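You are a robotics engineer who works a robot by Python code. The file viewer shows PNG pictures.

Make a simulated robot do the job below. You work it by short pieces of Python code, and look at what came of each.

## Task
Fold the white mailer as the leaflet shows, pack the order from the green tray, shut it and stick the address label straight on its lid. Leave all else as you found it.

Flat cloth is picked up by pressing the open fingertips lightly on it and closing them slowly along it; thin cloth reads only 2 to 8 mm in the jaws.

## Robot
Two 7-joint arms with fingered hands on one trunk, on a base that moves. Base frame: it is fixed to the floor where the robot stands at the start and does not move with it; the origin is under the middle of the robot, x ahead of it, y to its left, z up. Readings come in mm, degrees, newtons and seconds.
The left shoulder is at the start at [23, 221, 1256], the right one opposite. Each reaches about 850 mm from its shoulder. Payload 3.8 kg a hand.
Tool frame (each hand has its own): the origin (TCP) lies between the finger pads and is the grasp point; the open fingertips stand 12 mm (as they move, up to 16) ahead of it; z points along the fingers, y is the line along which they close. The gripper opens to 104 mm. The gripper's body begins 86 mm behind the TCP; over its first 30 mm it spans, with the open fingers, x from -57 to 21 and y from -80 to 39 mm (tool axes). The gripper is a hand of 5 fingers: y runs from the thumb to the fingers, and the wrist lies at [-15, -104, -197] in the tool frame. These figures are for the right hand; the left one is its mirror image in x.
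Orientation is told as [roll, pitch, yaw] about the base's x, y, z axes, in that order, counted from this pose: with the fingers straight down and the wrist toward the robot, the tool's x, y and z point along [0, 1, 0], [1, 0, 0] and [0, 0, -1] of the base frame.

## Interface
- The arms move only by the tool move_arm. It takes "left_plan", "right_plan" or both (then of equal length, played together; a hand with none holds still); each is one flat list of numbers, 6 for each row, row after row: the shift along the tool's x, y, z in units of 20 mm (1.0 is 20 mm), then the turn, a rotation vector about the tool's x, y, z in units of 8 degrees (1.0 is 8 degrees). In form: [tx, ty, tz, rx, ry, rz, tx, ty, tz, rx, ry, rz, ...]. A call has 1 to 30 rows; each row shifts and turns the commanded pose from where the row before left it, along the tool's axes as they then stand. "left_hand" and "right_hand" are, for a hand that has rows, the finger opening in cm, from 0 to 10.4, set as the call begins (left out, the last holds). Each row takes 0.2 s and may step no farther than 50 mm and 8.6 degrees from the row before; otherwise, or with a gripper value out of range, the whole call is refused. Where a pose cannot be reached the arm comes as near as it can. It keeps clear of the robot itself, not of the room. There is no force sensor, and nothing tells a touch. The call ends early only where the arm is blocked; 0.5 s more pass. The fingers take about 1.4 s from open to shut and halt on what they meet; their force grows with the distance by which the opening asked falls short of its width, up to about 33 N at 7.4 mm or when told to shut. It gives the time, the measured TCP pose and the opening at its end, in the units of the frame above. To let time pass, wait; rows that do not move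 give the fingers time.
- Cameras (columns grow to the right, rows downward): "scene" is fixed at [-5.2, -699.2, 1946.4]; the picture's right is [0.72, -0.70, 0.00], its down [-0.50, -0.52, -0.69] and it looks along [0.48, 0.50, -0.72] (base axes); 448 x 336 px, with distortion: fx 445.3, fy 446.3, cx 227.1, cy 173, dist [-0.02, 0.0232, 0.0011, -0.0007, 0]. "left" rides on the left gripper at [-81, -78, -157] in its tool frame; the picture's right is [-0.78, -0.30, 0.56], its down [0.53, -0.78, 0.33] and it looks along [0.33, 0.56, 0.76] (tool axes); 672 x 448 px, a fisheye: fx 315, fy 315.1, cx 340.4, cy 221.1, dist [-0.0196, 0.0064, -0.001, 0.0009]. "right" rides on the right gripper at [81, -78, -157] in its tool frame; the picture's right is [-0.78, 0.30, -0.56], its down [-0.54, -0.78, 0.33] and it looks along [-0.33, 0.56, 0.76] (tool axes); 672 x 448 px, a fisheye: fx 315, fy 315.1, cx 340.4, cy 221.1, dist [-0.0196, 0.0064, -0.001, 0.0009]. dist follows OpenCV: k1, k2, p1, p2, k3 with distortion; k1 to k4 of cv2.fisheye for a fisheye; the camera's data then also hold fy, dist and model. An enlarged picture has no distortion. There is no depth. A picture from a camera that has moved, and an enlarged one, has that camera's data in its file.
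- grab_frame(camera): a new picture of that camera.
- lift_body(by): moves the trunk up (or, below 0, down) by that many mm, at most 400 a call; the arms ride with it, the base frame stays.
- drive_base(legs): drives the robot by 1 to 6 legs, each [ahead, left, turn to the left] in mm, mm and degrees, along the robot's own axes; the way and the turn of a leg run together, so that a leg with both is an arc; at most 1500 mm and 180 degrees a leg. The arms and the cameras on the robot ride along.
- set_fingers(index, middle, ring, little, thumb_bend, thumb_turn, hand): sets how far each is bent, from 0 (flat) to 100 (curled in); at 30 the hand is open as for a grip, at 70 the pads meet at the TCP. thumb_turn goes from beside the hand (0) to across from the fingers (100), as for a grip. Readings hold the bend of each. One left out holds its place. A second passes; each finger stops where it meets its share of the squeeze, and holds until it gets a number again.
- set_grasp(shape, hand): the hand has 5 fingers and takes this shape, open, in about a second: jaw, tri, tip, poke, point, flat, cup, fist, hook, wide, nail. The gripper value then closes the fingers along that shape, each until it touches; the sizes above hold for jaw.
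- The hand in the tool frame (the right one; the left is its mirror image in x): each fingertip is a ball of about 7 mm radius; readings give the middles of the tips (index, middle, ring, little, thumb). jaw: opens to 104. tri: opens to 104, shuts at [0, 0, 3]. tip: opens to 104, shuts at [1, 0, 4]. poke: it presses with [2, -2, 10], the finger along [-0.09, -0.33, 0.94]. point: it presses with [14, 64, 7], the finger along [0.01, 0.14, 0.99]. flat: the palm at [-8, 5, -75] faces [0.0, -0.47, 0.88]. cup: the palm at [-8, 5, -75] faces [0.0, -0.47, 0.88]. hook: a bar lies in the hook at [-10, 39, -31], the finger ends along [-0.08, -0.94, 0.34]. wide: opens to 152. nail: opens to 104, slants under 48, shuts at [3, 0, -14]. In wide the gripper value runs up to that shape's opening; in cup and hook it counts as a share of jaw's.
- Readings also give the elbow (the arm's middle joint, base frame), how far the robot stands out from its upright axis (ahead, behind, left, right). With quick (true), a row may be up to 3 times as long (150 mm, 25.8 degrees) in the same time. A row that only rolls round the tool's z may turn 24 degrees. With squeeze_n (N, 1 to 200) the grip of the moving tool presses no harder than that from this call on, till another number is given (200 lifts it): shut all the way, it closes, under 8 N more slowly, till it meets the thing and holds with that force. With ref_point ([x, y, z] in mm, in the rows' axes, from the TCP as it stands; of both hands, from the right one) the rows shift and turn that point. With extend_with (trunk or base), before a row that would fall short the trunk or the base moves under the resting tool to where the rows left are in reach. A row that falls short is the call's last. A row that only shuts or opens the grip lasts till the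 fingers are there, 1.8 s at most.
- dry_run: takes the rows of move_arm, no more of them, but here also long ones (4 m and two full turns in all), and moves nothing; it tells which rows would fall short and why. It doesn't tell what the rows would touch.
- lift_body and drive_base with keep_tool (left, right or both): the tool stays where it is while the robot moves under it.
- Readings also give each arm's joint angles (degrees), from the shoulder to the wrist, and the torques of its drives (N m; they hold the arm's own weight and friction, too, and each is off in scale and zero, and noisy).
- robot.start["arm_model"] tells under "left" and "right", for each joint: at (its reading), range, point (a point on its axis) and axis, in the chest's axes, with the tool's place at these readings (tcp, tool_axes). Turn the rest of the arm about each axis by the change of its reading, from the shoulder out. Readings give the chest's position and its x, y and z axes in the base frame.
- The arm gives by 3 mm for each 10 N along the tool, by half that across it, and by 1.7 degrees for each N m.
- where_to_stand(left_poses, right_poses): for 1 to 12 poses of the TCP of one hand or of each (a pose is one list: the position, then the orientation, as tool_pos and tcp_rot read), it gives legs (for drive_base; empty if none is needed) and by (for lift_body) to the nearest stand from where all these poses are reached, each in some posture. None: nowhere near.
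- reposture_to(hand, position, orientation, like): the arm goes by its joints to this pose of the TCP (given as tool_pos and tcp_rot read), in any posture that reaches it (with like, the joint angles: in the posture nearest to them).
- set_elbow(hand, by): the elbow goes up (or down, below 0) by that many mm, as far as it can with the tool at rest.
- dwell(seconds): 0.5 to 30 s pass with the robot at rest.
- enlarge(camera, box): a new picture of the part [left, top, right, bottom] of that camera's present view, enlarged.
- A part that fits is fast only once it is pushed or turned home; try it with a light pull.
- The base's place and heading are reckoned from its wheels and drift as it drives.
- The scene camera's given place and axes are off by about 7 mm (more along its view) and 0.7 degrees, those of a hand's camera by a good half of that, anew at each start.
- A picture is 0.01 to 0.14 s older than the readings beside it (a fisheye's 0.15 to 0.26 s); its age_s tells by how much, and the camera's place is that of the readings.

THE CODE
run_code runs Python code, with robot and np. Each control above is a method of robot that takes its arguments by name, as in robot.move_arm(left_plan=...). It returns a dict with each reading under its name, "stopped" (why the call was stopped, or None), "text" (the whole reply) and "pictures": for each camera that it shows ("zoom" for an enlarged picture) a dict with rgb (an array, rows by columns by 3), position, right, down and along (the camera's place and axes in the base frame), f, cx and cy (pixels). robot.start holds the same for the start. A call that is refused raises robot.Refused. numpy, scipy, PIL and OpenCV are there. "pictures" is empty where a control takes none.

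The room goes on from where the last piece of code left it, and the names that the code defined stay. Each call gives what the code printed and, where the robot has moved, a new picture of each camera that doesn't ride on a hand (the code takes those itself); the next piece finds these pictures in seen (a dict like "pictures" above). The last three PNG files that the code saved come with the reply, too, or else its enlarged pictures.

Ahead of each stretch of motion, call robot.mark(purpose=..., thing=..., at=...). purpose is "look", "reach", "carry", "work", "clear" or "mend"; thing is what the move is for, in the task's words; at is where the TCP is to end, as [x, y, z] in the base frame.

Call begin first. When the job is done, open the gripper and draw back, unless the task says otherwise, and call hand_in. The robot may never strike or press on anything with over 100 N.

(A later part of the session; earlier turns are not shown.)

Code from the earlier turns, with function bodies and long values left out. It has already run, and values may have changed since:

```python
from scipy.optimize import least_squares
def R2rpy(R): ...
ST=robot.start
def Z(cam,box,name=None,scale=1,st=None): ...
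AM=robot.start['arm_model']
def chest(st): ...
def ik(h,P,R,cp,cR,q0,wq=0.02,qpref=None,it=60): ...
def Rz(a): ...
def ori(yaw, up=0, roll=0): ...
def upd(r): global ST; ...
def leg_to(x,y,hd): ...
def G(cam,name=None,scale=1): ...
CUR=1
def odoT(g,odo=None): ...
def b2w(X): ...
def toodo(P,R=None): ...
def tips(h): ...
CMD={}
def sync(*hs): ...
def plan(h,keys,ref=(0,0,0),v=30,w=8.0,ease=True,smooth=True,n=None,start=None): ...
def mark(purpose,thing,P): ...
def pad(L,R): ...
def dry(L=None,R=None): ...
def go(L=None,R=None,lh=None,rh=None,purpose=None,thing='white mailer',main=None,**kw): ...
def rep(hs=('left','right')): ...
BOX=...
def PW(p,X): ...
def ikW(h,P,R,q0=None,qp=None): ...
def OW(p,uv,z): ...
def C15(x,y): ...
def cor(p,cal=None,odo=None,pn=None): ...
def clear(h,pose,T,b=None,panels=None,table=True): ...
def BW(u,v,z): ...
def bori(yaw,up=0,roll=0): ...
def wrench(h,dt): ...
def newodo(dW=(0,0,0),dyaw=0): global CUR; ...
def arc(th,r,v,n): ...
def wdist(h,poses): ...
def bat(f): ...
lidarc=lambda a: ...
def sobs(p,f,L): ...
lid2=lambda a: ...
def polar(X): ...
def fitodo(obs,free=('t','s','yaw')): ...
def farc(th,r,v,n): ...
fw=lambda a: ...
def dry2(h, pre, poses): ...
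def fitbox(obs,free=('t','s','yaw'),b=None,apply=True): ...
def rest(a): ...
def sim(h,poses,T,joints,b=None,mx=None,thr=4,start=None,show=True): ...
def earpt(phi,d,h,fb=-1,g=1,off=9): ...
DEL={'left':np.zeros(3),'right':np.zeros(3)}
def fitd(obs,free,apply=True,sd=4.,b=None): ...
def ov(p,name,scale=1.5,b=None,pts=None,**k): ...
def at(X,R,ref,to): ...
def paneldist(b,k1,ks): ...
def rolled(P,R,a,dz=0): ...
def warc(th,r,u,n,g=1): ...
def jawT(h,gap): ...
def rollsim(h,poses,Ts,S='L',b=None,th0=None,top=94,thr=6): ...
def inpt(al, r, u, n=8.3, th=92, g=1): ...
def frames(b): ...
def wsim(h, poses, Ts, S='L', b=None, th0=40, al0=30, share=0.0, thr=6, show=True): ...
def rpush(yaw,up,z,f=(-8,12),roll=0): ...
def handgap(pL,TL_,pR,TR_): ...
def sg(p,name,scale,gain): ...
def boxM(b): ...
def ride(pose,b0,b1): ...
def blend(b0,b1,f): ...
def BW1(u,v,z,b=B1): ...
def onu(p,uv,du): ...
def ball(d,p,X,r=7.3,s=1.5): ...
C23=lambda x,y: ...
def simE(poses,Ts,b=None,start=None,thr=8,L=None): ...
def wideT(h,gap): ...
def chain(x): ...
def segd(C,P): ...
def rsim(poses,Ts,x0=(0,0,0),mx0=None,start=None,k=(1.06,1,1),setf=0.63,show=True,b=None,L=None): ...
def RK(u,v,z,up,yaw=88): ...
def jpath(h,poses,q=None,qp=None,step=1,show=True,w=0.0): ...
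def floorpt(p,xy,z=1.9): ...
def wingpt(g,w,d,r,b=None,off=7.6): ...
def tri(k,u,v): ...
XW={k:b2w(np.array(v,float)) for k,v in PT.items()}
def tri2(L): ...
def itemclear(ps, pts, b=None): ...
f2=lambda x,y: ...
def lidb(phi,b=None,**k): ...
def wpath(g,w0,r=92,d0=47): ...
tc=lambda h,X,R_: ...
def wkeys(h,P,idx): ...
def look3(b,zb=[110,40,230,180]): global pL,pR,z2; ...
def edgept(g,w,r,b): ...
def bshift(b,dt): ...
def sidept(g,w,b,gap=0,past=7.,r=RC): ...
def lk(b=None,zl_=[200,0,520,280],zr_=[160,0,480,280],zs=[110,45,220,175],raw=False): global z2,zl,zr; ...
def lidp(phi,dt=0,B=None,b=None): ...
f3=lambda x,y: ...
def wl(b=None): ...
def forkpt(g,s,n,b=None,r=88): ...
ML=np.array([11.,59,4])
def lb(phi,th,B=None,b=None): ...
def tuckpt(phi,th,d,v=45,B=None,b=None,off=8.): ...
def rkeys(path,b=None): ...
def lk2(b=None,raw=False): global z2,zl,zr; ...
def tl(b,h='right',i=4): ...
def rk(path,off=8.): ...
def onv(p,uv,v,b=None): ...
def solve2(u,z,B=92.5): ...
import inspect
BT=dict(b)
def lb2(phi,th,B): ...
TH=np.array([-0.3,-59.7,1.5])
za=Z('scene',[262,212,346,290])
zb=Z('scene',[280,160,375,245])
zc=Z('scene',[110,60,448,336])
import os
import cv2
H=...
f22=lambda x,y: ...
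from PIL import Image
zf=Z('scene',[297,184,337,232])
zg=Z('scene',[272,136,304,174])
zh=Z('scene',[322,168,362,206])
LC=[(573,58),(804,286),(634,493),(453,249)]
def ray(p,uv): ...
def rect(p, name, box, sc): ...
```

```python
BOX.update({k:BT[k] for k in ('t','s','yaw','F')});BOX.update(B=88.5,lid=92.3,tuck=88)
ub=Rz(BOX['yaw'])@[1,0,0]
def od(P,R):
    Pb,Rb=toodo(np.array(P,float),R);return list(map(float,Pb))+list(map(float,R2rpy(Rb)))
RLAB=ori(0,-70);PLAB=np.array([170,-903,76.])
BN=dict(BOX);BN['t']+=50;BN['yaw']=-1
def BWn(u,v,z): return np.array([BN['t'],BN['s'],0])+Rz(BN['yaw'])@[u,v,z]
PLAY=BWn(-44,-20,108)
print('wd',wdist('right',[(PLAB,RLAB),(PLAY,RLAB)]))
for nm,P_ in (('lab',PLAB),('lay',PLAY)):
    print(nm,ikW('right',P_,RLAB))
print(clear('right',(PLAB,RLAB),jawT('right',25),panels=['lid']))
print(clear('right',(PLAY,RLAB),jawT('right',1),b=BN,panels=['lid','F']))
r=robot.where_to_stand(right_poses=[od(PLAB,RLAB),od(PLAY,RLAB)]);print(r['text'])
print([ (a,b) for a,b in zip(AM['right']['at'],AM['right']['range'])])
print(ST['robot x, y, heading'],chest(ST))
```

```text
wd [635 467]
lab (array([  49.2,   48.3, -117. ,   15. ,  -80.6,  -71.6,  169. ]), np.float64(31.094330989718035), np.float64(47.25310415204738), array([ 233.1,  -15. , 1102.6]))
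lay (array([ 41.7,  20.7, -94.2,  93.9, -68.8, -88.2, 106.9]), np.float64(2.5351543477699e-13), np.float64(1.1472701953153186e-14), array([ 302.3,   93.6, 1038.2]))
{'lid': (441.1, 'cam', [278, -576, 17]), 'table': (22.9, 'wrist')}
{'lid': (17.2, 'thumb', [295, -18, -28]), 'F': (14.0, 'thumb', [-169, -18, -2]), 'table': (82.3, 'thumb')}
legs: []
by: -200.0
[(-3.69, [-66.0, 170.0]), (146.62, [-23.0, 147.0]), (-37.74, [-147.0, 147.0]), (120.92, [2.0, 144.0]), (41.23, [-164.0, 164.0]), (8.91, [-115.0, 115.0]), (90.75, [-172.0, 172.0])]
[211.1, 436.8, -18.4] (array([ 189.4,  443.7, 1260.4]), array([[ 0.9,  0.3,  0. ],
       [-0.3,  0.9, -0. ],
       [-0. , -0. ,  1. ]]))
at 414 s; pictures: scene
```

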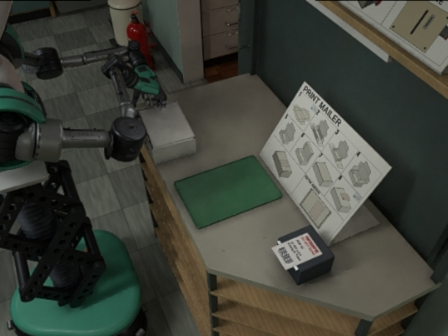

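```python
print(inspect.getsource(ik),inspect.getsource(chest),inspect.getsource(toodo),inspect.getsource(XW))
print({k:v for k,v in ST.items() if k not in ('pictures','text')})
def ikO(h,P,R,off,q0=None):
    # off: shift of the chest in W
    return ikW(h,np.array(P)-off,R,q0)
for off in ([0,0,-120],[0,0,-200],[0,-150,0],[0,-220,0],[0,-300,0],[0,-150,-100]):
    off=np.array(off,float)
    print(off)
    for nm,h,P_,R_ in (('lay','right',PLAY,RLAB),('lab','right',PLAB,RLAB),('Lpress','left',BWn(49,-20,80)-bori(-88,8)@ML,bori(-88,8))):
        q,e1,e2,el=ikO(h,P_,R_,off);Ro,to=odoT(CUR)
        print('   ',nm,q.round(0),round(e1,1),round(e2,1),'elbow',(b2w(Ro@el+to)+off).round(0),wdist(h,[(np.array(P_)-off,R_)]))
```

```text
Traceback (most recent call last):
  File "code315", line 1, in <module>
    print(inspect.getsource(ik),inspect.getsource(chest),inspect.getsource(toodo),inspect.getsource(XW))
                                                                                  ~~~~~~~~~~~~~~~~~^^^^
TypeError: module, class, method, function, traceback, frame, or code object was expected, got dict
at 414 s; pictures: none, as the robot has not moved
```

```python
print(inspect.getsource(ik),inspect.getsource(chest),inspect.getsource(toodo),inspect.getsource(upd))
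print({k:v for k,v in ST.items() if k not in ('pictures','text')})
def ikO(h,P,R,off,q0=None):
    # off: shift of the chest in W
    return ikW(h,np.array(P)-off,R,q0)
for off in ([0,0,-120],[0,0,-200],[0,-150,0],[0,-220,0],[0,-300,0],[0,-150,-100]):
    off=np.array(off,float)
    print(off)
    for nm,h,P_,R_ in (('lay','right',PLAY,RLAB),('lab','right',PLAB,RLAB),('Lpress','left',BWn(49,-20,80)-bori(-88,8)@ML,bori(-88,8))):
        q,e1,e2,el=ikO(h,P_,R_,off);Ro,to=odoT(CUR)
        print('   ',nm,q.round(0),round(e1,1),round(e2,1),'elbow',(b2w(Ro@el+to)+off).round(0),wdist(h,[(np.array(P_)-off,R_)]))
```

```text
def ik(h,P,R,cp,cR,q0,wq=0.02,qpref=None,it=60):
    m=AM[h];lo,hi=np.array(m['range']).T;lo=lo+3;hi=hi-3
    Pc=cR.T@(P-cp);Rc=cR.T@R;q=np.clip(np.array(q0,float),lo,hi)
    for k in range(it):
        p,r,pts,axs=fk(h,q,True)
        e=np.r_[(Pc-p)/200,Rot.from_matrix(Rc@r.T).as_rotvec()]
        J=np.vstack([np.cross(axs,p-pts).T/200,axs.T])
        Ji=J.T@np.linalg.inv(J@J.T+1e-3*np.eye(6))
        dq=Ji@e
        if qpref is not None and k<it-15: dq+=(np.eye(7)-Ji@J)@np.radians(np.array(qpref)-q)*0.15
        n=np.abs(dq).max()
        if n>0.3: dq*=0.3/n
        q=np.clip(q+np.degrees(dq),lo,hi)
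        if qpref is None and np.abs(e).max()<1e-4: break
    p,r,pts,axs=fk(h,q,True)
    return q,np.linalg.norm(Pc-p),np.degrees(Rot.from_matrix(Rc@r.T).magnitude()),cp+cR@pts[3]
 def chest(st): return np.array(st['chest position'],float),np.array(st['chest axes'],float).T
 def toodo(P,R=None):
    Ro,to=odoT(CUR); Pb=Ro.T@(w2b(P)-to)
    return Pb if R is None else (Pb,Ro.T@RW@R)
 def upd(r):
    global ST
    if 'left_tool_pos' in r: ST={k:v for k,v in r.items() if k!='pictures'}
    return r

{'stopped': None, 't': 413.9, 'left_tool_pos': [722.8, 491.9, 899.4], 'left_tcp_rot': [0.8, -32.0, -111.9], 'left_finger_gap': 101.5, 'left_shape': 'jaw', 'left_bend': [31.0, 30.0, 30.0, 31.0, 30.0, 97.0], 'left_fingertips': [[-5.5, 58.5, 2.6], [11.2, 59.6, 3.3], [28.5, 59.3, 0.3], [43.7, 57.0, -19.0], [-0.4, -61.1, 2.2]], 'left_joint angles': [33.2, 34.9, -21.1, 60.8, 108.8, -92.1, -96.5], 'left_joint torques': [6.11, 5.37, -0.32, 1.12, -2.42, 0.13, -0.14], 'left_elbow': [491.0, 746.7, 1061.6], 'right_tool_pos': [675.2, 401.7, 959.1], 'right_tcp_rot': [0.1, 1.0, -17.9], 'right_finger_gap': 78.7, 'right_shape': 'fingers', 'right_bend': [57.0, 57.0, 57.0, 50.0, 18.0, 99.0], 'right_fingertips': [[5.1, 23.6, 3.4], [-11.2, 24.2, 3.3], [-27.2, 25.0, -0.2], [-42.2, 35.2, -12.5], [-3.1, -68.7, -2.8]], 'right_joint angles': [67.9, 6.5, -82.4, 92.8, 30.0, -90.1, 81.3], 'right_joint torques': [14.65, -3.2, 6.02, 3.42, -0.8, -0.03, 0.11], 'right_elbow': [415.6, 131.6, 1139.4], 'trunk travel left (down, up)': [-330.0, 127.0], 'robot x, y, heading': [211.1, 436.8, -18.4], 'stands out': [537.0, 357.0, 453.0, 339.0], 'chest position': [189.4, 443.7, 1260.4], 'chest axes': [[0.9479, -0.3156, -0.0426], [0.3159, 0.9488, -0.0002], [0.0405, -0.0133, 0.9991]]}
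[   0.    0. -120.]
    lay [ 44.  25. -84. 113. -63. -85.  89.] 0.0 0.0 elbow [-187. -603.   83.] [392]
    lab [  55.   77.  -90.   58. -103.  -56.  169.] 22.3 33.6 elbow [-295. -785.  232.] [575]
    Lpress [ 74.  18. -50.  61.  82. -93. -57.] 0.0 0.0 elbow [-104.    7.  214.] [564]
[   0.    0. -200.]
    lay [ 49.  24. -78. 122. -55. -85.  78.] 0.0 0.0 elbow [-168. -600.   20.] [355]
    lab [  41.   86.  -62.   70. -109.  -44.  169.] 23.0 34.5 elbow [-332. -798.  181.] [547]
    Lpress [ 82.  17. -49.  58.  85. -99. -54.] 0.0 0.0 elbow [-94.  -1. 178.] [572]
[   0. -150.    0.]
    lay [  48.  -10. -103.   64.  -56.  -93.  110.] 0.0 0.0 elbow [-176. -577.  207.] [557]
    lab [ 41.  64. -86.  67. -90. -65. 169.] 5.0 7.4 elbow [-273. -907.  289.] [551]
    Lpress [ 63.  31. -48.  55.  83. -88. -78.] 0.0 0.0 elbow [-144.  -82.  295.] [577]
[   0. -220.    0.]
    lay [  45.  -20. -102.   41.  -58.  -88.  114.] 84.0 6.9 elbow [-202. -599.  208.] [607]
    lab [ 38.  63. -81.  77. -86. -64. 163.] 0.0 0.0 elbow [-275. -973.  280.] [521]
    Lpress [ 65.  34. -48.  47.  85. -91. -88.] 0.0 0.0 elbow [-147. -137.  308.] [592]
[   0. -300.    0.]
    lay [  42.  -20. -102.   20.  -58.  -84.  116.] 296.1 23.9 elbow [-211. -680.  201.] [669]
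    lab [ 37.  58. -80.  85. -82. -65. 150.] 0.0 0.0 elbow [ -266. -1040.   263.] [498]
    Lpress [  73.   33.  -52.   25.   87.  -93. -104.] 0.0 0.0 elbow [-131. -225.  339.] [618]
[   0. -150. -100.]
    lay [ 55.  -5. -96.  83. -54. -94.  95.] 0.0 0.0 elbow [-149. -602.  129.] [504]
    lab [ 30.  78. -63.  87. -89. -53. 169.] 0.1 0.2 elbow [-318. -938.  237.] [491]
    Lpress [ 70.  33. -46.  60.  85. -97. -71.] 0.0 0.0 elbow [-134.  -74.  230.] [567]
at 414 s; pictures: none, as the robot has not moved
```

```python
def scan(h,P,R,off,qs):
    out=[];cp,cR=chest(ST);Pb,Rb=toodo(np.array(P)-off,R);Ro,to=odoT(CUR);lo,hi=np.array(AM[h]['range']).T
    for qp in qs:
        q,e1,e2,el=ik(h,Pb,Rb,cp,cR,qp,qpref=qp,it=70)
        if e1<1 and e2<1: out.append((round(float(np.minimum(q-lo,hi-q).min())),q.round(0).astype(int).tolist(),(b2w(Ro@el+to)+off).round(0).astype(int).tolist()))
    return sorted(out,reverse=True)
qs=[np.array([a,b_,c,70,-70,-75,110.]) for a,b_,c in ((40,10,-20),(40,20,10),(50,30,-40),(60,40,-80),(30,30,40),(45,5,-80))]
for off in ([0,0,-60],[0,0,-120],[0,0,-200],[0,-120,0],[0,-170,0],[0,-150,-100]):
    off=np.array(off,float);print(off)
    for nm,P_ in (('lab',PLAB),('lay',PLAY)):
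        for x in scan('right',P_,RLAB,off,qs)[:3]: print('   ',nm,x)
```

```text
[  0.   0. -60.]
    lay (39, [27, 21, -74, 105, -77, -74, 94], [-246, -588, 96])
    lay (39, [17, 17, -63, 105, -85, -64, 92], [-289, -570, 74])
    lay (37, [11, 14, -57, 105, -90, -59, 92], [-314, -556, 65])
[   0.    0. -120.]
    lay (31, [41, 24, -81, 113, -65, -82, 88], [-197, -601, 73])
    lay (31, [31, 22, -72, 113, -70, -75, 84], [-230, -592, 47])
    lay (31, [20, 18, -62, 113, -78, -65, 81], [-274, -572, 20])
[   0.    0. -200.]
    lab (64, [14, 41, 30, 68, -48, 36, 85], [-305, -712, 8])
    lab (63, [15, 40, 31, 68, -51, 37, 87], [-302, -708, 6])
    lab (62, [15, 39, 32, 68, -53, 38, 88], [-299, -705, 4])
    lay (22, [55, 25, -83, 122, -51, -89, 81], [-151, -604, 42])
    lay (22, [46, 24, -76, 122, -56, -84, 77], [-174, -598, 13])
    lay (22, [39, 22, -69, 122, -60, -78, 73], [-198, -588, -13])
[   0. -120.    0.]
    lay (21, [39, -2, -91, 72, -71, -86, 105], [-202, -585, 174])
    lay (21, [36, -2, -87, 72, -75, -84, 104], [-212, -585, 167])
    lay (20, [28, -3, -78, 72, -85, -77, 103], [-242, -581, 151])
[   0. -170.    0.]
    lay (9, [39, -14, -91, 58, -71, -85, 107], [-211, -579, 185])
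    lay (9, [37, -14, -88, 58, -75, -83, 107], [-219, -579, 180])
    lay (9, [30, -14, -78, 58, -86, -78, 106], [-243, -576, 166])
[   0. -150. -100.]
    lab (3, [53, 79, -90, 87, -84, -57, 169], [-305, -939, 254])
    lab (3, [46, 79, -82, 87, -85, -56, 169], [-309, -939, 249])
    lab (3, [28, 78, -61, 87, -89, -52, 169], [-319, -937, 235])
    lay (18, [46, -5, -88, 83, -64, -87, 91], [-176, -603, 99])
    lay (18, [41, -5, -83, 83, -69, -84, 89], [-191, -602, 86])
    lay (17, [34, -6, -77, 83, -77, -77, 87], [-218, -596, 68])
at 414 s; pictures: none, as the robot has not moved
```

```python
for off in ([0,-330,0],[0,-380,0],[0,-430,0]):
    off=np.array(off,float);print(off)
    for x in scan('right',PLAB,RLAB,off,qs)[:6:2]: print('   ',x)
dR=DEL['right'];dL=DEL['left']
RP=bori(2,-35)
k1=BW(-104,30,88)-dR;k2=BW(-97,-5,47)-dR
Ra=plan('right',[(k1,bori(3,-16)),(k2,RP)],ref=TH,v=24,w=7)
Pl,Rl=CMD['left'];l0=Pl+Rl@ML
La=plan('left',[(l0+[0,3,30],None),(BW(45,135,165)-dL,bori(-88,-5))],ref=ML,v=22,w=6)
Rb=plan('right',[(k2+[63,0,0],None)],ref=TH,v=11,start=Ra[-1])
Ra_,La_=Ra,La
L2,R2,n=pad(La,Ra)
TJR=jawT('right',104);TJL=jawT('left',104)
for l,r_ in zip(L2,R2):
    c=clear('right',(r_[0]+dR,r_[1]),TJR,panels=['lid','F'])
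    print(handgap(l,TJL,r_,TJR),c['lid'][:2],c['F'][:2],c['table'])
print(handgap(La[-1],TJL,Rb[-1],TJR))
dry(La,Ra+Rb);
```

```text
[   0. -330.    0.]
    (27, [26, 54, -65, 87, -87, -60, 145], [-282, -1057, 235])
    (26, [40, 56, -85, 87, -78, -68, 146], [-254, -1062, 261])
    (25, [45, 56, -92, 87, -76, -70, 147], [-244, -1062, 270])
[   0. -380.    0.]
    (34, [26, 49, -66, 88, -85, -61, 138], [-274, -1088, 218])
    (34, [10, 40, -41, 88, -100, -48, 138], [-317, -1061, 178])
    (32, [45, 51, -91, 88, -74, -71, 140], [-233, -1095, 255])
[   0. -430.    0.]
    (41, [27, 43, -66, 88, -84, -62, 131], [-264, -1115, 201])
    (40, [12, 34, -43, 88, -99, -49, 132], [-310, -1085, 162])
    (39, [8, 30, -36, 88, -106, -44, 133], [-325, -1069, 150])
(43, 'ring', 'index') (26.7, 'middle') (26.4, 'thumb') (95.7, 'thumb')
(51, 'ring', 'index') (31.0, 'thumb') (26.7, 'thumb') (91.6, 'thumb')
(65, 'middle', 'index') (29.5, 'thumb') (25.3, 'thumb') (85.6, 'thumb')
(79, 'middle', 'index') (25.2, 'thumb') (21.2, 'thumb') (77.1, 'thumb')
(94, 'index', 'index') (21.8, 'thumb') (18.5, 'thumb') (65.7, 'thumb')
(114, 'index', 'index') (22.6, 'thumb') (15.7, 'thumb') (51.6, 'thumb')
(127, 'index', 'index') (24.3, 'thumb') (13.2, 'thumb') (42.8, 'thumb')
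(113, 'index', 'index')
dry 14 rows: every row is in reach
left fingertips at the last pose, as now bent (base frame): [[748.0, 442.0, 1017.0], [764.0, 436.0, 1015.0], [780.0, 429.0, 1019.0], [795.0, 429.0, 1038.0], [795.0, 551.0, 1007.0]]
right fingertips at the last pose, as now bent (base frame): [[708.0, 318.0, 945.0], [701.0, 302.0, 946.0], [695.0, 287.0, 949.0], [690.0, 273.0, 965.0], [629.0, 337.0, 898.0]]
at 414 s; pictures: scene
```

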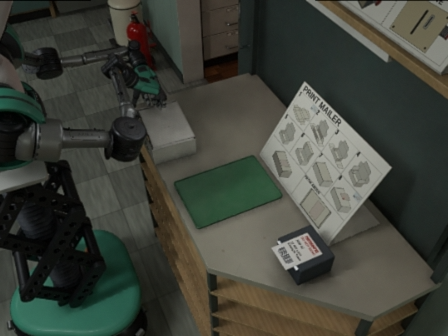

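```python
go(La,Ra+Rb,rh=10.4,purpose='carry',thing='white mailer',main='right')
Rc=plan('right',[(k2+[28,0,4],None)],ref=TH,v=18,ease=False)
rep()
za=Z('scene',[130,80,220,170]);sg(za,'a_1.png',2.2,1.4)
pl=G('left','a_l.png',1.5)
```

```text
t 417.2 stopped None chest [190.7, 441.7, 1259.1]
left W [121.1 -50.  162.7] [  0.1  -5.2 -91.2] err [ 0.6 -0.4 -0.6] [-0.2 -0.1  0.2] gap 101.4 bend [31.0, 30.0, 30.0, 31.0, 30.0, 97.0]
   q [52.3, 38.7, -29.9, 72.4, 91.6, -96.3, -72.1] tq [15.29, 3.34, 6.03, 3.14, 0.78, 0.48, -0.03]
   tipsW [[114.4, -108.4, 165.4], [131.1, -109.9, 164.9], [148.4, -109.6, 167.8], [163.6, -105.9, 186.9], [121.9, 10.7, 155.0]]
right W [  93.5 -243.7   83.1] [ -0.1 -35.1  -1.3] err [ 1.2 -0.3 -1.9] [-0.1 -0.1  0.1] gap 94.1 bend [31.0, 30.0, 30.0, 31.0, 35.0, 97.0]
   q [67.1, 18.2, -104.0, 103.7, -11.2, -89.6, 104.6] tq [13.76, -1.38, 6.01, 2.78, -1.45, -0.56, 0.16]
   tipsW [[142.7, -238.5, 114.1], [143.7, -255.4, 112.9], [140.6, -273.1, 117.6], [128.2, -287.2, 130.9], [45.4, -242.6, 48.5]]
at 418 s; pictures: scene, a_1.png, a_l.png
```

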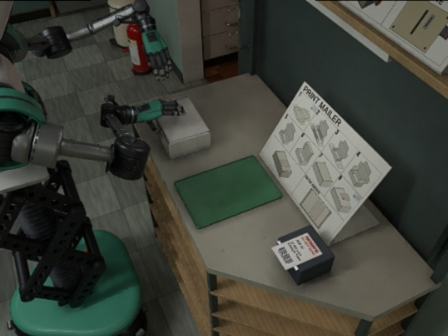

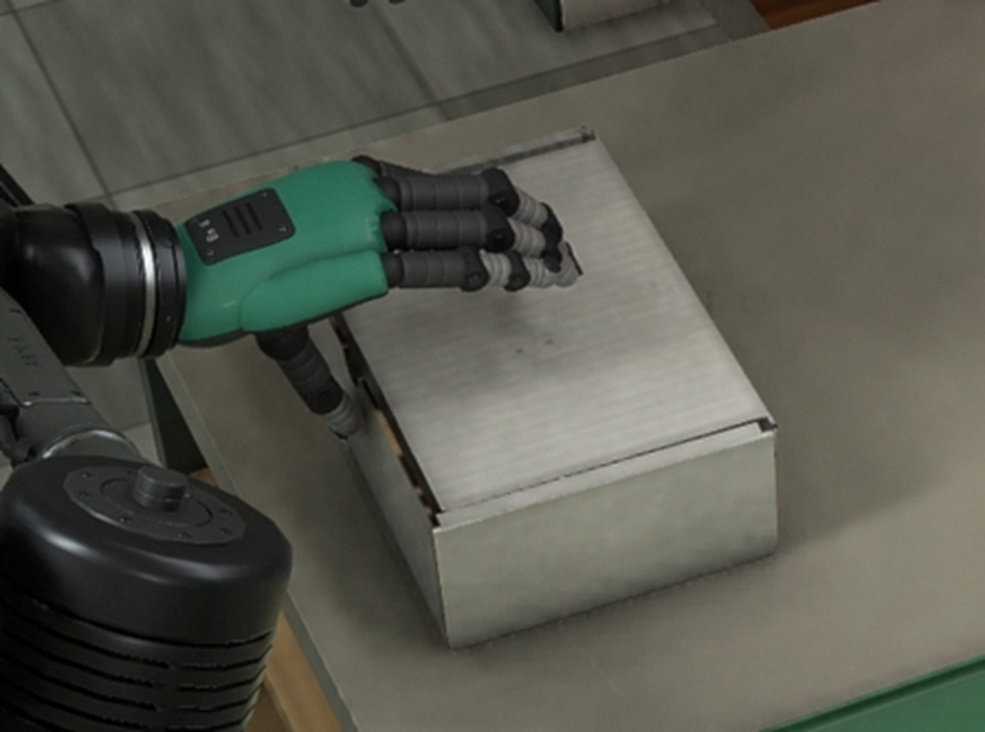

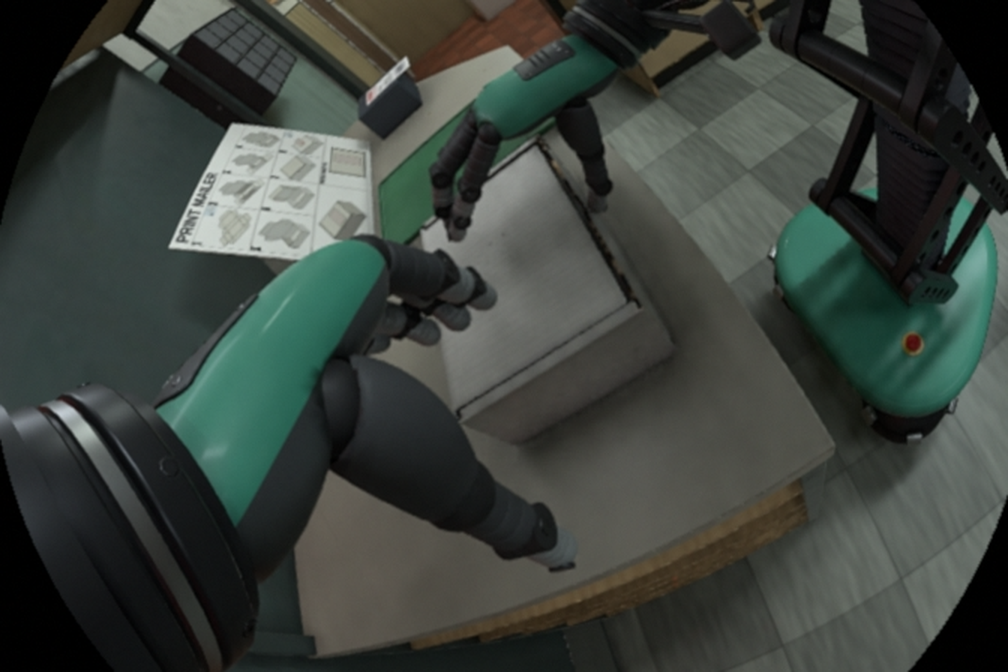

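```python
obs=sobs(za,f22,[(449,650,'base',-75,-117.5),(777,553,'base',75,-117.5),(434,530,'oR',-76.5,-188),(774,431,'oR',76.5,-188),(586,127,'oL',76.5,188)])
obs+=sobs(pl,C15,[(675,355,'base',-75,117.5),(517,445,'base',75,117.5),(640,309,'oL',-76.5,188),(461,422,'oL',76.5,188),(539,136,'oR',-76.5,-188)])
BOX['t']+=50
b=fitd(obs,['t','s','yaw'],apply=False);BOX.update(b)
PRE=np.array([92,-523,92.])
P,R=CMD['right']
Rp=plan('right',[(P+[-32,-12,10],ori(-1,-39)),([25,-390,108],ori(0,-57)),(PRE,RLAB)],v=40,w=7)
for i,r_ in enumerate(Rp):
    c=clear('right',(r_[0]+dR,r_[1]),jawT('right',max(40,104-14*i)),panels=['lid','F','oR'])
    print(r_[0].round(0),c['lid'][:2],c['F'][:2],c['oR'][:2],c['table'])
dry(R=Rp);
```

```text
{'t': 127.1, 's': -239.9, 'yaw': -1.9} hand offsets {'left': array([-3.4, -0.8,  6.6])} res [1.3 0.6 0.9 0.5 0.5 1.5 0.4 1.7 0.8 0.4]
[  74. -248.   91.] (27.3, 'thumb') (18.4, 'thumb') (82.1, 'little') (42.6, 'thumb')
[  49. -272.   99.] (37.4, 'thumb') (32.9, 'thumb') (71.8, 'ring') (51.3, 'thumb')
[  37. -306.  103.] (39.5, 'thumb') (36.1, 'thumb') (55.1, 'ring') (58.0, 'thumb')
[  29. -341.  106.] (38.9, 'thumb') (35.6, 'thumb') (35.0, 'thumb') (64.4, 'thumb')
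[  25. -378.  108.] (47.6, 'thumb') (40.0, 'thumb') (36.4, 'thumb') (70.1, 'thumb')
[  27. -414.  108.] (71.3, 'thumb') (62.4, 'thumb') (58.9, 'thumb') (72.2, 'thumb')
[  39. -448.  105.] (98.2, 'thumb') (89.6, 'thumb') (86.6, 'thumb') (69.0, 'thumb')
[  57. -480.  101.] (125.4, 'thumb') (117.0, 'thumb') (114.1, 'thumb') (64.3, 'thumb')
[  79. -508.   95.] (148.8, 'thumb') (140.3, 'thumb') (137.4, 'thumb') (58.4, 'thumb')
[  92. -523.   92.] (145.8, 'cam') (138.7, 'cam') (135.3, 'cam') (54.6, 'thumb')
dry 10 rows: every row is in reach
right fingertips at the last pose, as now bent (base frame): [[617.0, 54.0, 995.0], [613.0, 37.0, 996.0], [604.0, 22.0, 998.0], [581.0, 14.0, 1002.0], [576.0, 62.0, 888.0]]
at 420 s; pictures: scene
```

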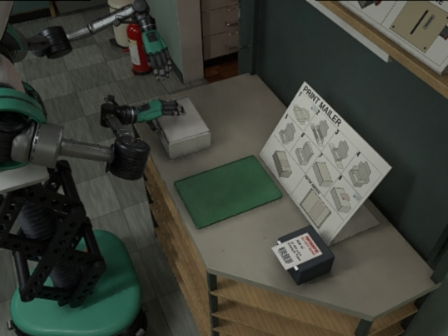

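```python
mark('reach','address label',[96,-903,92])
go(R=Rp,rh=4.0)
rep(('right',))
h0=ST['robot x, y, heading']
r=upd(robot.drive_base(legs=[[0,-380,0]]));print(r['stopped'],h0,ST['robot x, y, heading'])
newodo();sync('left','right')
upd(robot.dwell(seconds=0.5))
rep()
pr=G('right','a_r.png',1.5);pl=G('left','a_l.png',1.5);za=Z('scene',[215,185,346,290]);sg(za,'a_1.png',2.2,1.3)
```

```text
t 423.5 stopped None chest [190.7, 443.3, 1259.3]
right W [  93.2 -521.7   93.9] [ -0.3 -70.2   0.1] err [1.2 1.3 1.9] [-0.1 -0.2 -0.1] gap 41.0 bend [55.0, 55.0, 54.0, 54.0, 54.0, 100.0]
   q [61.7, 57.9, -118.8, 105.8, -67.1, -88.3, 136.9] tq [10.35, 2.71, 3.81, 2.84, -0.81, -0.96, 0.06]
   tipsW [[106.0, -515.1, 118.4], [105.7, -532.6, 118.2], [102.4, -548.5, 120.1], [91.5, -564.1, 125.9], [87.5, -521.6, 67.8]]
None [211.1, 436.7, -18.4] [79.6, 70.0, -19.0]
t 427.1 stopped None chest [67.2, 76.5, 1258.1]
left W [ 125.4 -444.7  161.6] [  0.1  -5.2 -91.7] err [ 0.6 -0.6 -0.9] [0. 0. 0.] gap 101.4 bend [31.0, 30.0, 30.0, 31.0, 30.0, 97.0]
   q [52.4, 38.7, -29.9, 72.5, 91.6, -96.3, -72.0] tq [16.17, 3.92, 5.58, 3.21, 0.73, 0.5, 0.03]
   tipsW [[118.2, -503.0, 164.3], [134.9, -504.6, 163.8], [152.2, -504.6, 166.7], [167.5, -501.0, 185.8], [126.8, -384.0, 153.9]]
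right W [  92.2 -915.8   94.1] [ -0.1 -70.   -0.5] err [-0.2  1.7  0.4] [0.  0.2 0.1] gap 41.0 bend [55.0, 55.0, 54.0, 54.0, 54.0, 100.0]
   q [61.7, 58.1, -118.8, 105.9, -67.2, -88.2, 136.9] tq [10.82, 3.28, 3.56, 2.79, -0.77, -0.95, 0.08]
   tipsW [[105.2, -909.3, 118.6], [104.8, -926.8, 118.4], [101.3, -942.7, 120.2], [90.3, -958.2, 126.1], [86.4, -915.7, 68.0]]
at 427 s; pictures: scene, a_r.png, a_l.png, a_1.png
```

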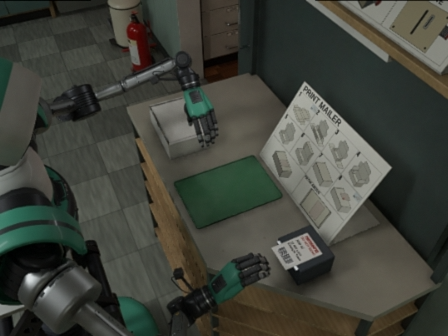

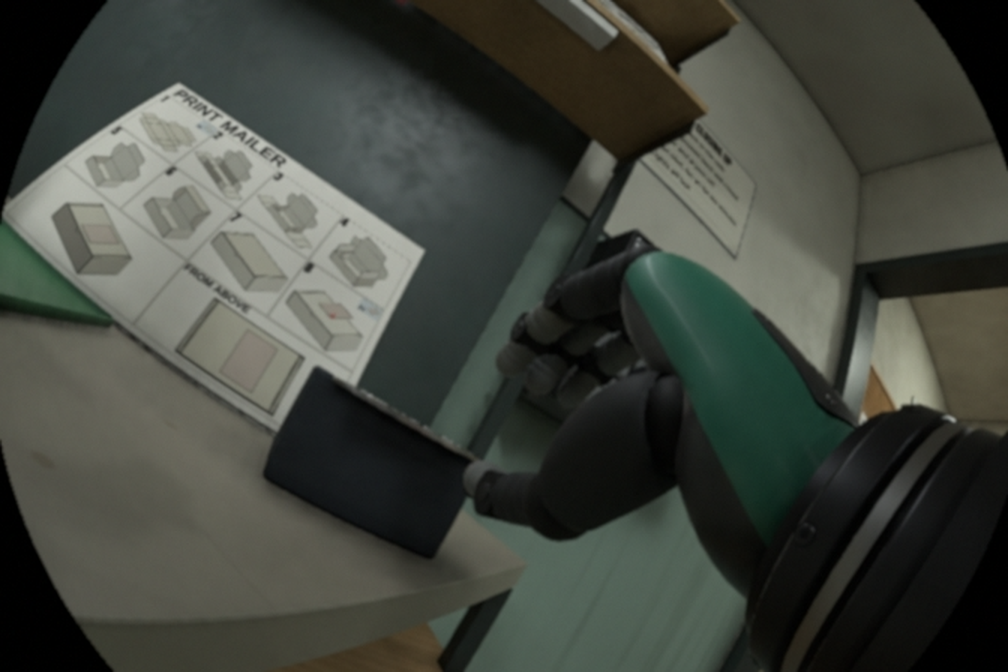

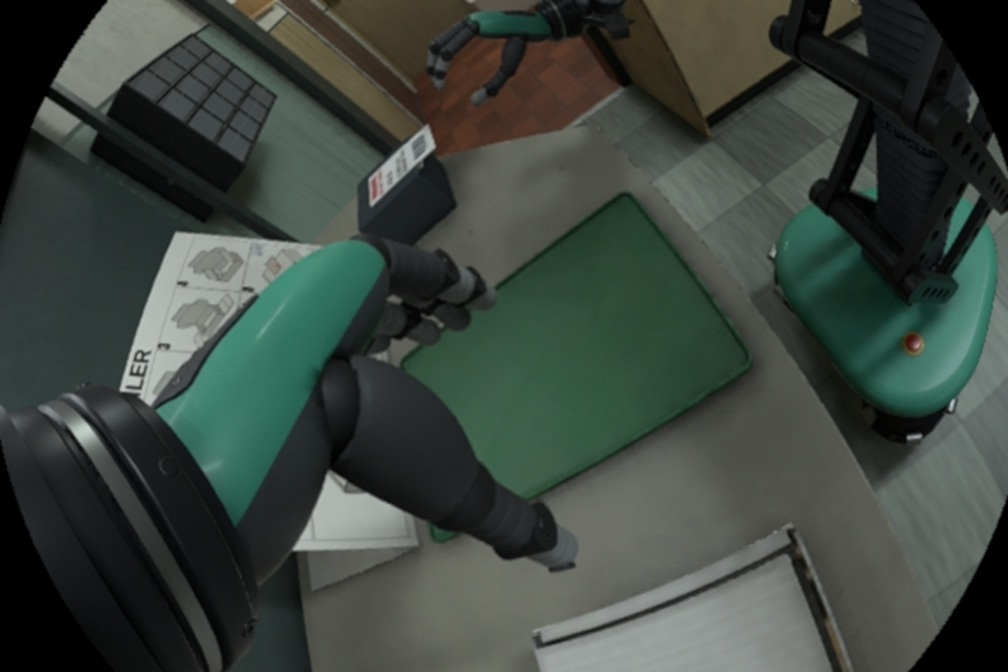

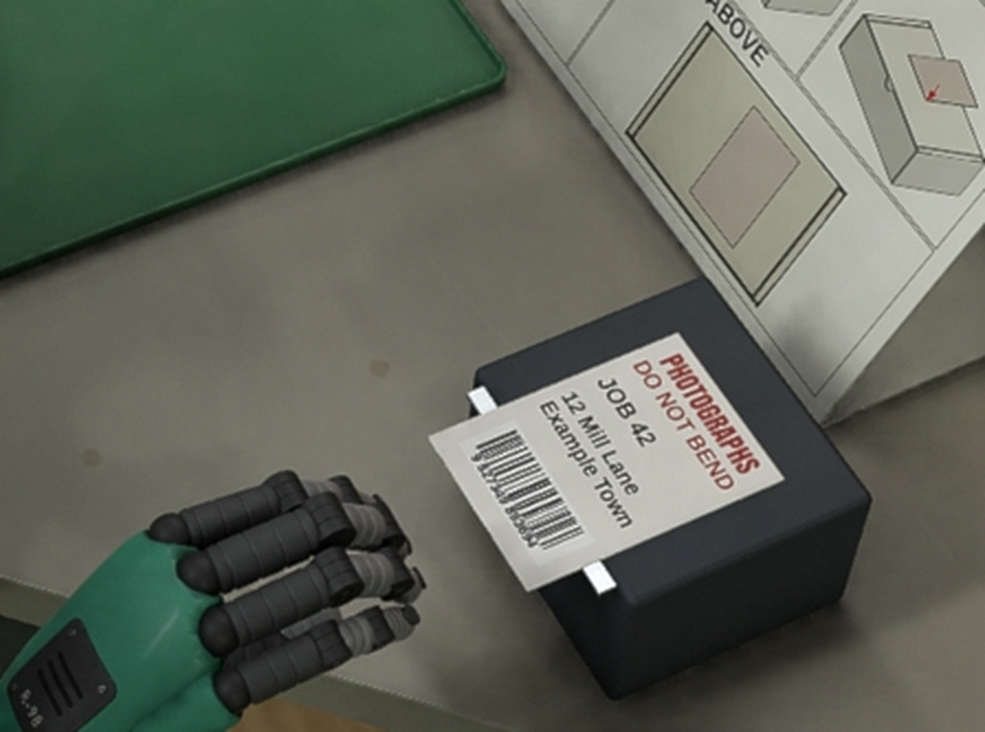

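```python
zr=Z('right',[165,205,365,385]);zl=Z('left',[220,5,360,165])
sg(zr,'a_r.png',1.5,1.7);sg(zl,'a_l.png',1.5,1.4)
def dots(p,name,X,scale,gain=1.4,d=None):
    im=cv2.resize(np.clip(p['rgb']*gain,0,255).astype(np.uint8),None,fx=scale,fy=scale,interpolation=cv2.INTER_CUBIC)
    for x in X:
        uv=(np.array(PW(p,np.array(x,float)-(0 if d is None else d))[0])+.5)*scale-.5
        cv2.circle(im,tuple(int(round(a)) for a in uv),3,(0,255,255),1)
    Image.fromarray(im).save(name)
LW=np.array([[275.5,-864.3,76],[275,-940.3,76],[160.5,-940.7,76],[161.2,-864.5,76]])
X=list(LW)+list(tips('right'))
dots(zr,'a_r.png',X,1.5,1.7);dots(zl,'a_l.png',X,1.5);dots(za,'a_1.png',X+list(tips('left')),2.2,1.3)
```

```text
at 427 s; pictures: a_r.png, a_l.png, a_1.png
```

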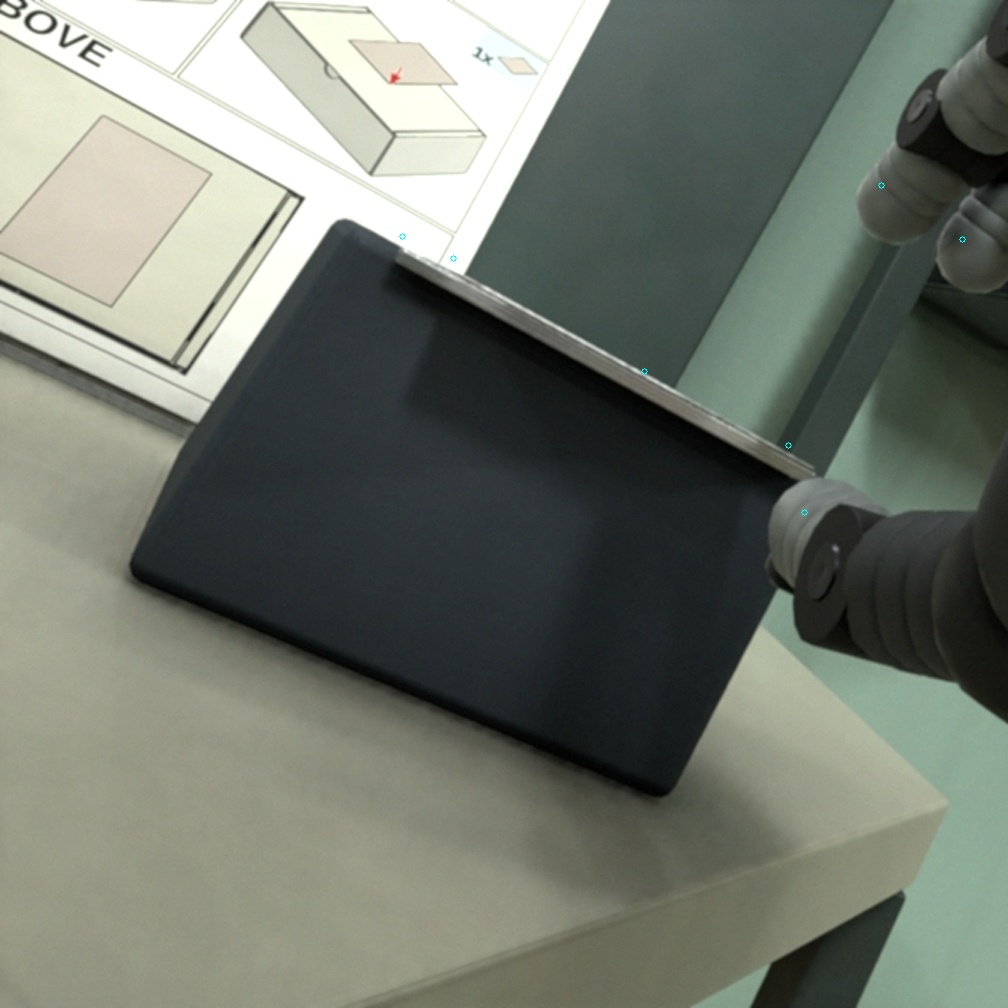

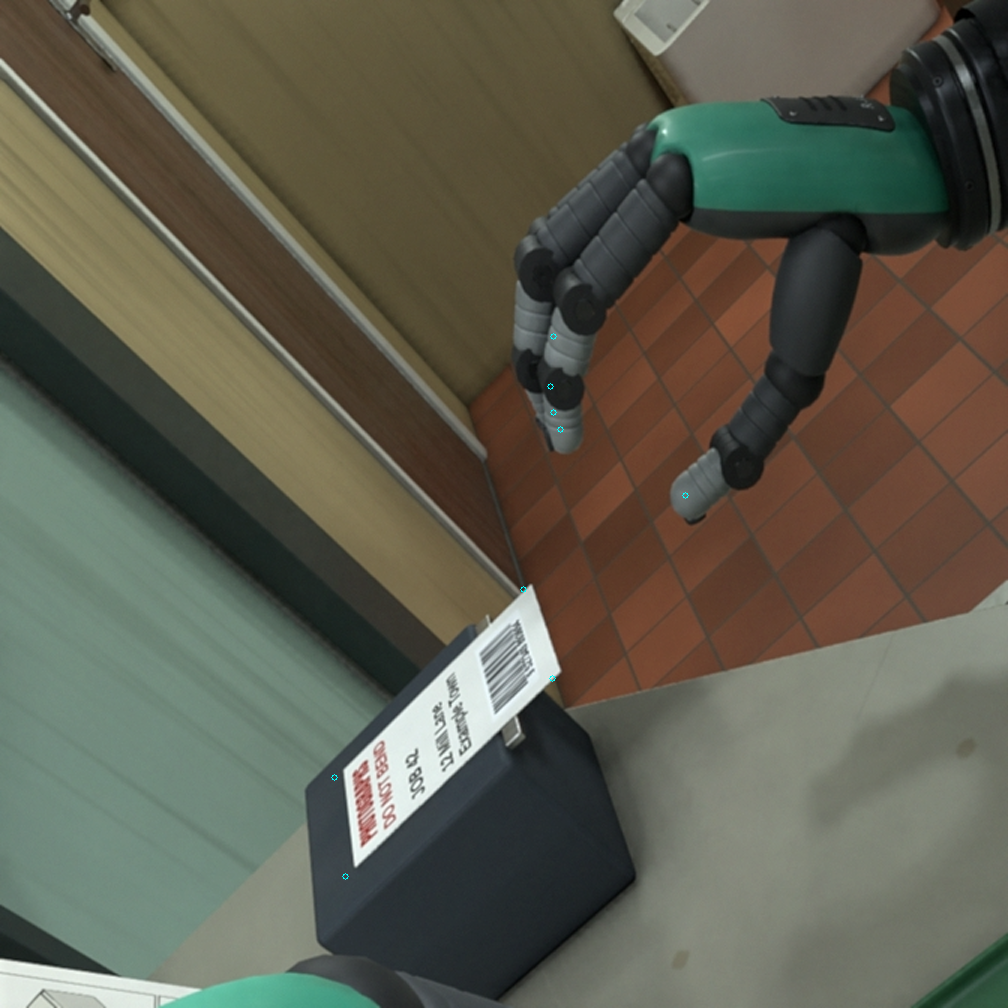

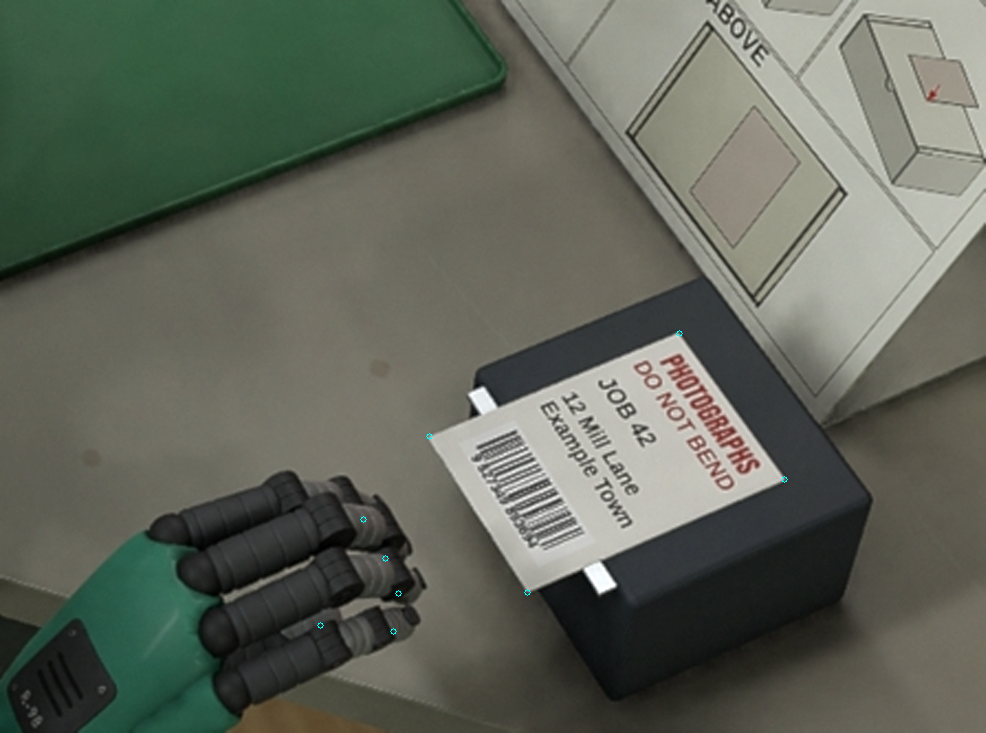

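```python
zt=Z('right',[200,240,360,330]);sg(zt,'a_r.png',1.5,1.9)
T=tips('right')
def labc(x,L=114.5,Wd=76): # near-edge middle t,s,z,yaw
    return np.array([x[0],x[1],x[2]])+np.array([[L,Wd/2,0],[L,-Wd/2,0],[0,-Wd/2,0],[0,Wd/2,0]])@Rz(x[3]).T
oS=[(0,(680,333)),(1,(784,479)),(2,(527,591)),(3,(428,437))]
oL=[(0,(355,866)),(1,(344,770)),(2,(531,585)),(3,(561,672))]
def res(x):
    C=labc(x);dr,dl=x[4:7],x[7:10];o=[]
    for i,uv in oS:o+=list((PW(za,C[i])[0]-np.array(f22(*uv)))/1.0)
    for i,uv in oL:o+=list((PW(zl,C[i]-dl)[0]-np.array(C15(*uv)))/2)
    for i,uv in ((4,(689,498)),(0,(566,437))):o+=list((PW(zl,T[i]+dr-dl)[0]-np.array(C15(*uv)))/3)
    for i,uv in ((3,(402,622)),(2,(408,584))):o+=list((PW(za,T[i]+dr)[0]-np.array(f22(*uv)))/2.5)
    # right camera: height of the near edge (line), with a common pixel shift from the fingertips
    sh=x[10:12]
    for i,uv in ((4,(810,520)),(0,(897,202)),(1,(980,252))):o+=list((PW(zr,T[i])[0]+sh-np.array(C15(*uv)))/5)
    a,b_=np.array(C15(402,249)),np.array(C15(815,468));n_=np.array([-(b_-a)[1],(b_-a)[0]]);n_/=np.linalg.norm(n_)
    for i in (2,3):o.append((PW(zr,C[i]-dr)[0]+sh*0.7-a)@n_/3)
    return np.r_[o,dr/8,dl/8,(x[2]-76)/3]
s_=least_squares(res,[161,-902,76,0]+[0]*8);print(s_.x.round(1),np.abs(s_.fun).round(1))
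LABX=s_.x[:4];dRn=s_.x[4:7];print('label near middle in hand readings',LABX[:3]-dRn)
```

```text
[ 160.8 -902.4   76.    -0.2    3.7    2.     0.9    3.     5.     3.3    8.     9.9] [0.4 0.2 0.5 0.3 0.  0.  0.2 0.3 0.4 0.7 0.1 0.3 0.4 0.1 0.3 0.1 0.7 0.1 1.  0.9 0.4 0.2 0.6 0.1 0.9 0.9 0.5 0.3 0.8 0.3 0.5 1.3 0.5 0.2 0.1 0.4 0.6 0.4 0. ]
label near middle in hand readings [ 157.1 -904.3   75.1]
at 427 s; pictures: a_r.png
```

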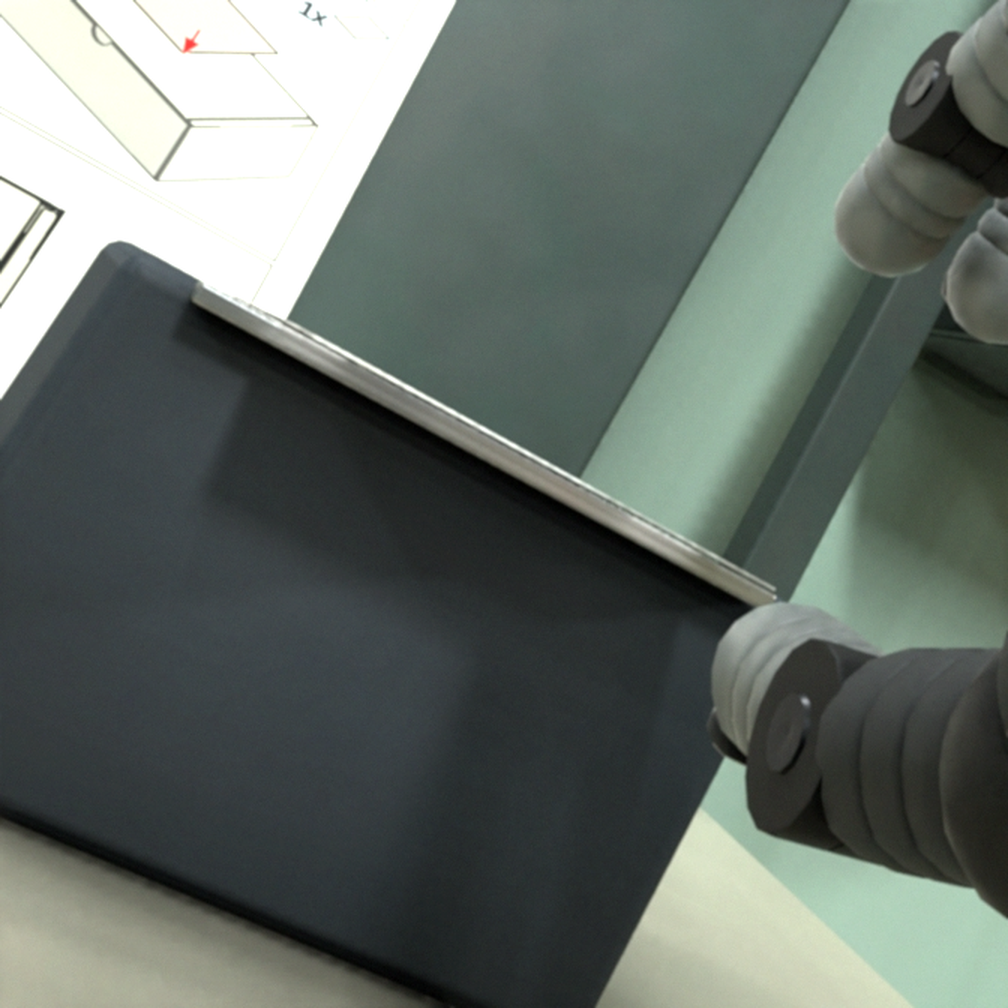

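```python
DEL['right']=dRn.copy();DEL['left']=s_.x[7:10].copy()
RLAB=ori(-0.2,-70)
PG=np.array([167.5,-904.3,78.3])
Rp=plan('right',[([133,-906,81],RLAB),(PG,RLAB)],v=20,w=5)
print(clear('right',Rp[-1],jawT('right',40),panels=['lid'])['table'])
dry(R=Rp)
go(R=Rp,rh=3.0,purpose='reach',thing='address label')
upd(robot.dwell(seconds=0.5));rep(('right',))
zr=Z('right',[220,180,400,360]);zl=Z('left',[235,30,335,130]);za=Z('scene',[245,205,346,290])
sg(zr,'a_r.png',1.5,1.7);sg(zl,'a_l.png',1.5,1.4);sg(za,'a_1.png',2.2,1.3)
```

```text
(25.8, 'wrist')
dry 5 rows: every row is in reach
right fingertips at the last pose, as now bent (base frame): [[555.0, -327.0, 953.0], [549.0, -343.0, 953.0], [541.0, -357.0, 956.0], [526.0, -369.0, 962.0], [534.0, -327.0, 903.0]]
t 429.2 stopped None chest [67.3, 76.7, 1257.9]
right W [ 168.  -902.7   77.9] [  0.3 -69.7  -0.5] err [ 0.5  1.6 -0.4] [0.1 0.3 0. ] gap 30.5 bend [58.0, 59.0, 58.0, 59.0, 58.0, 100.0]
   q [62.6, 48.0, -115.1, 90.2, -62.1, -81.4, 142.0] tq [13.04, 2.29, 4.44, 1.94, -0.74, -0.97, 0.06]
   tipsW [[179.6, -896.3, 97.4], [179.1, -913.5, 97.7], [175.3, -929.5, 100.2], [165.0, -946.3, 104.4], [163.4, -902.6, 55.6]]
at 429 s; pictures: scene, a_r.png, a_l.png, a_1.png
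```

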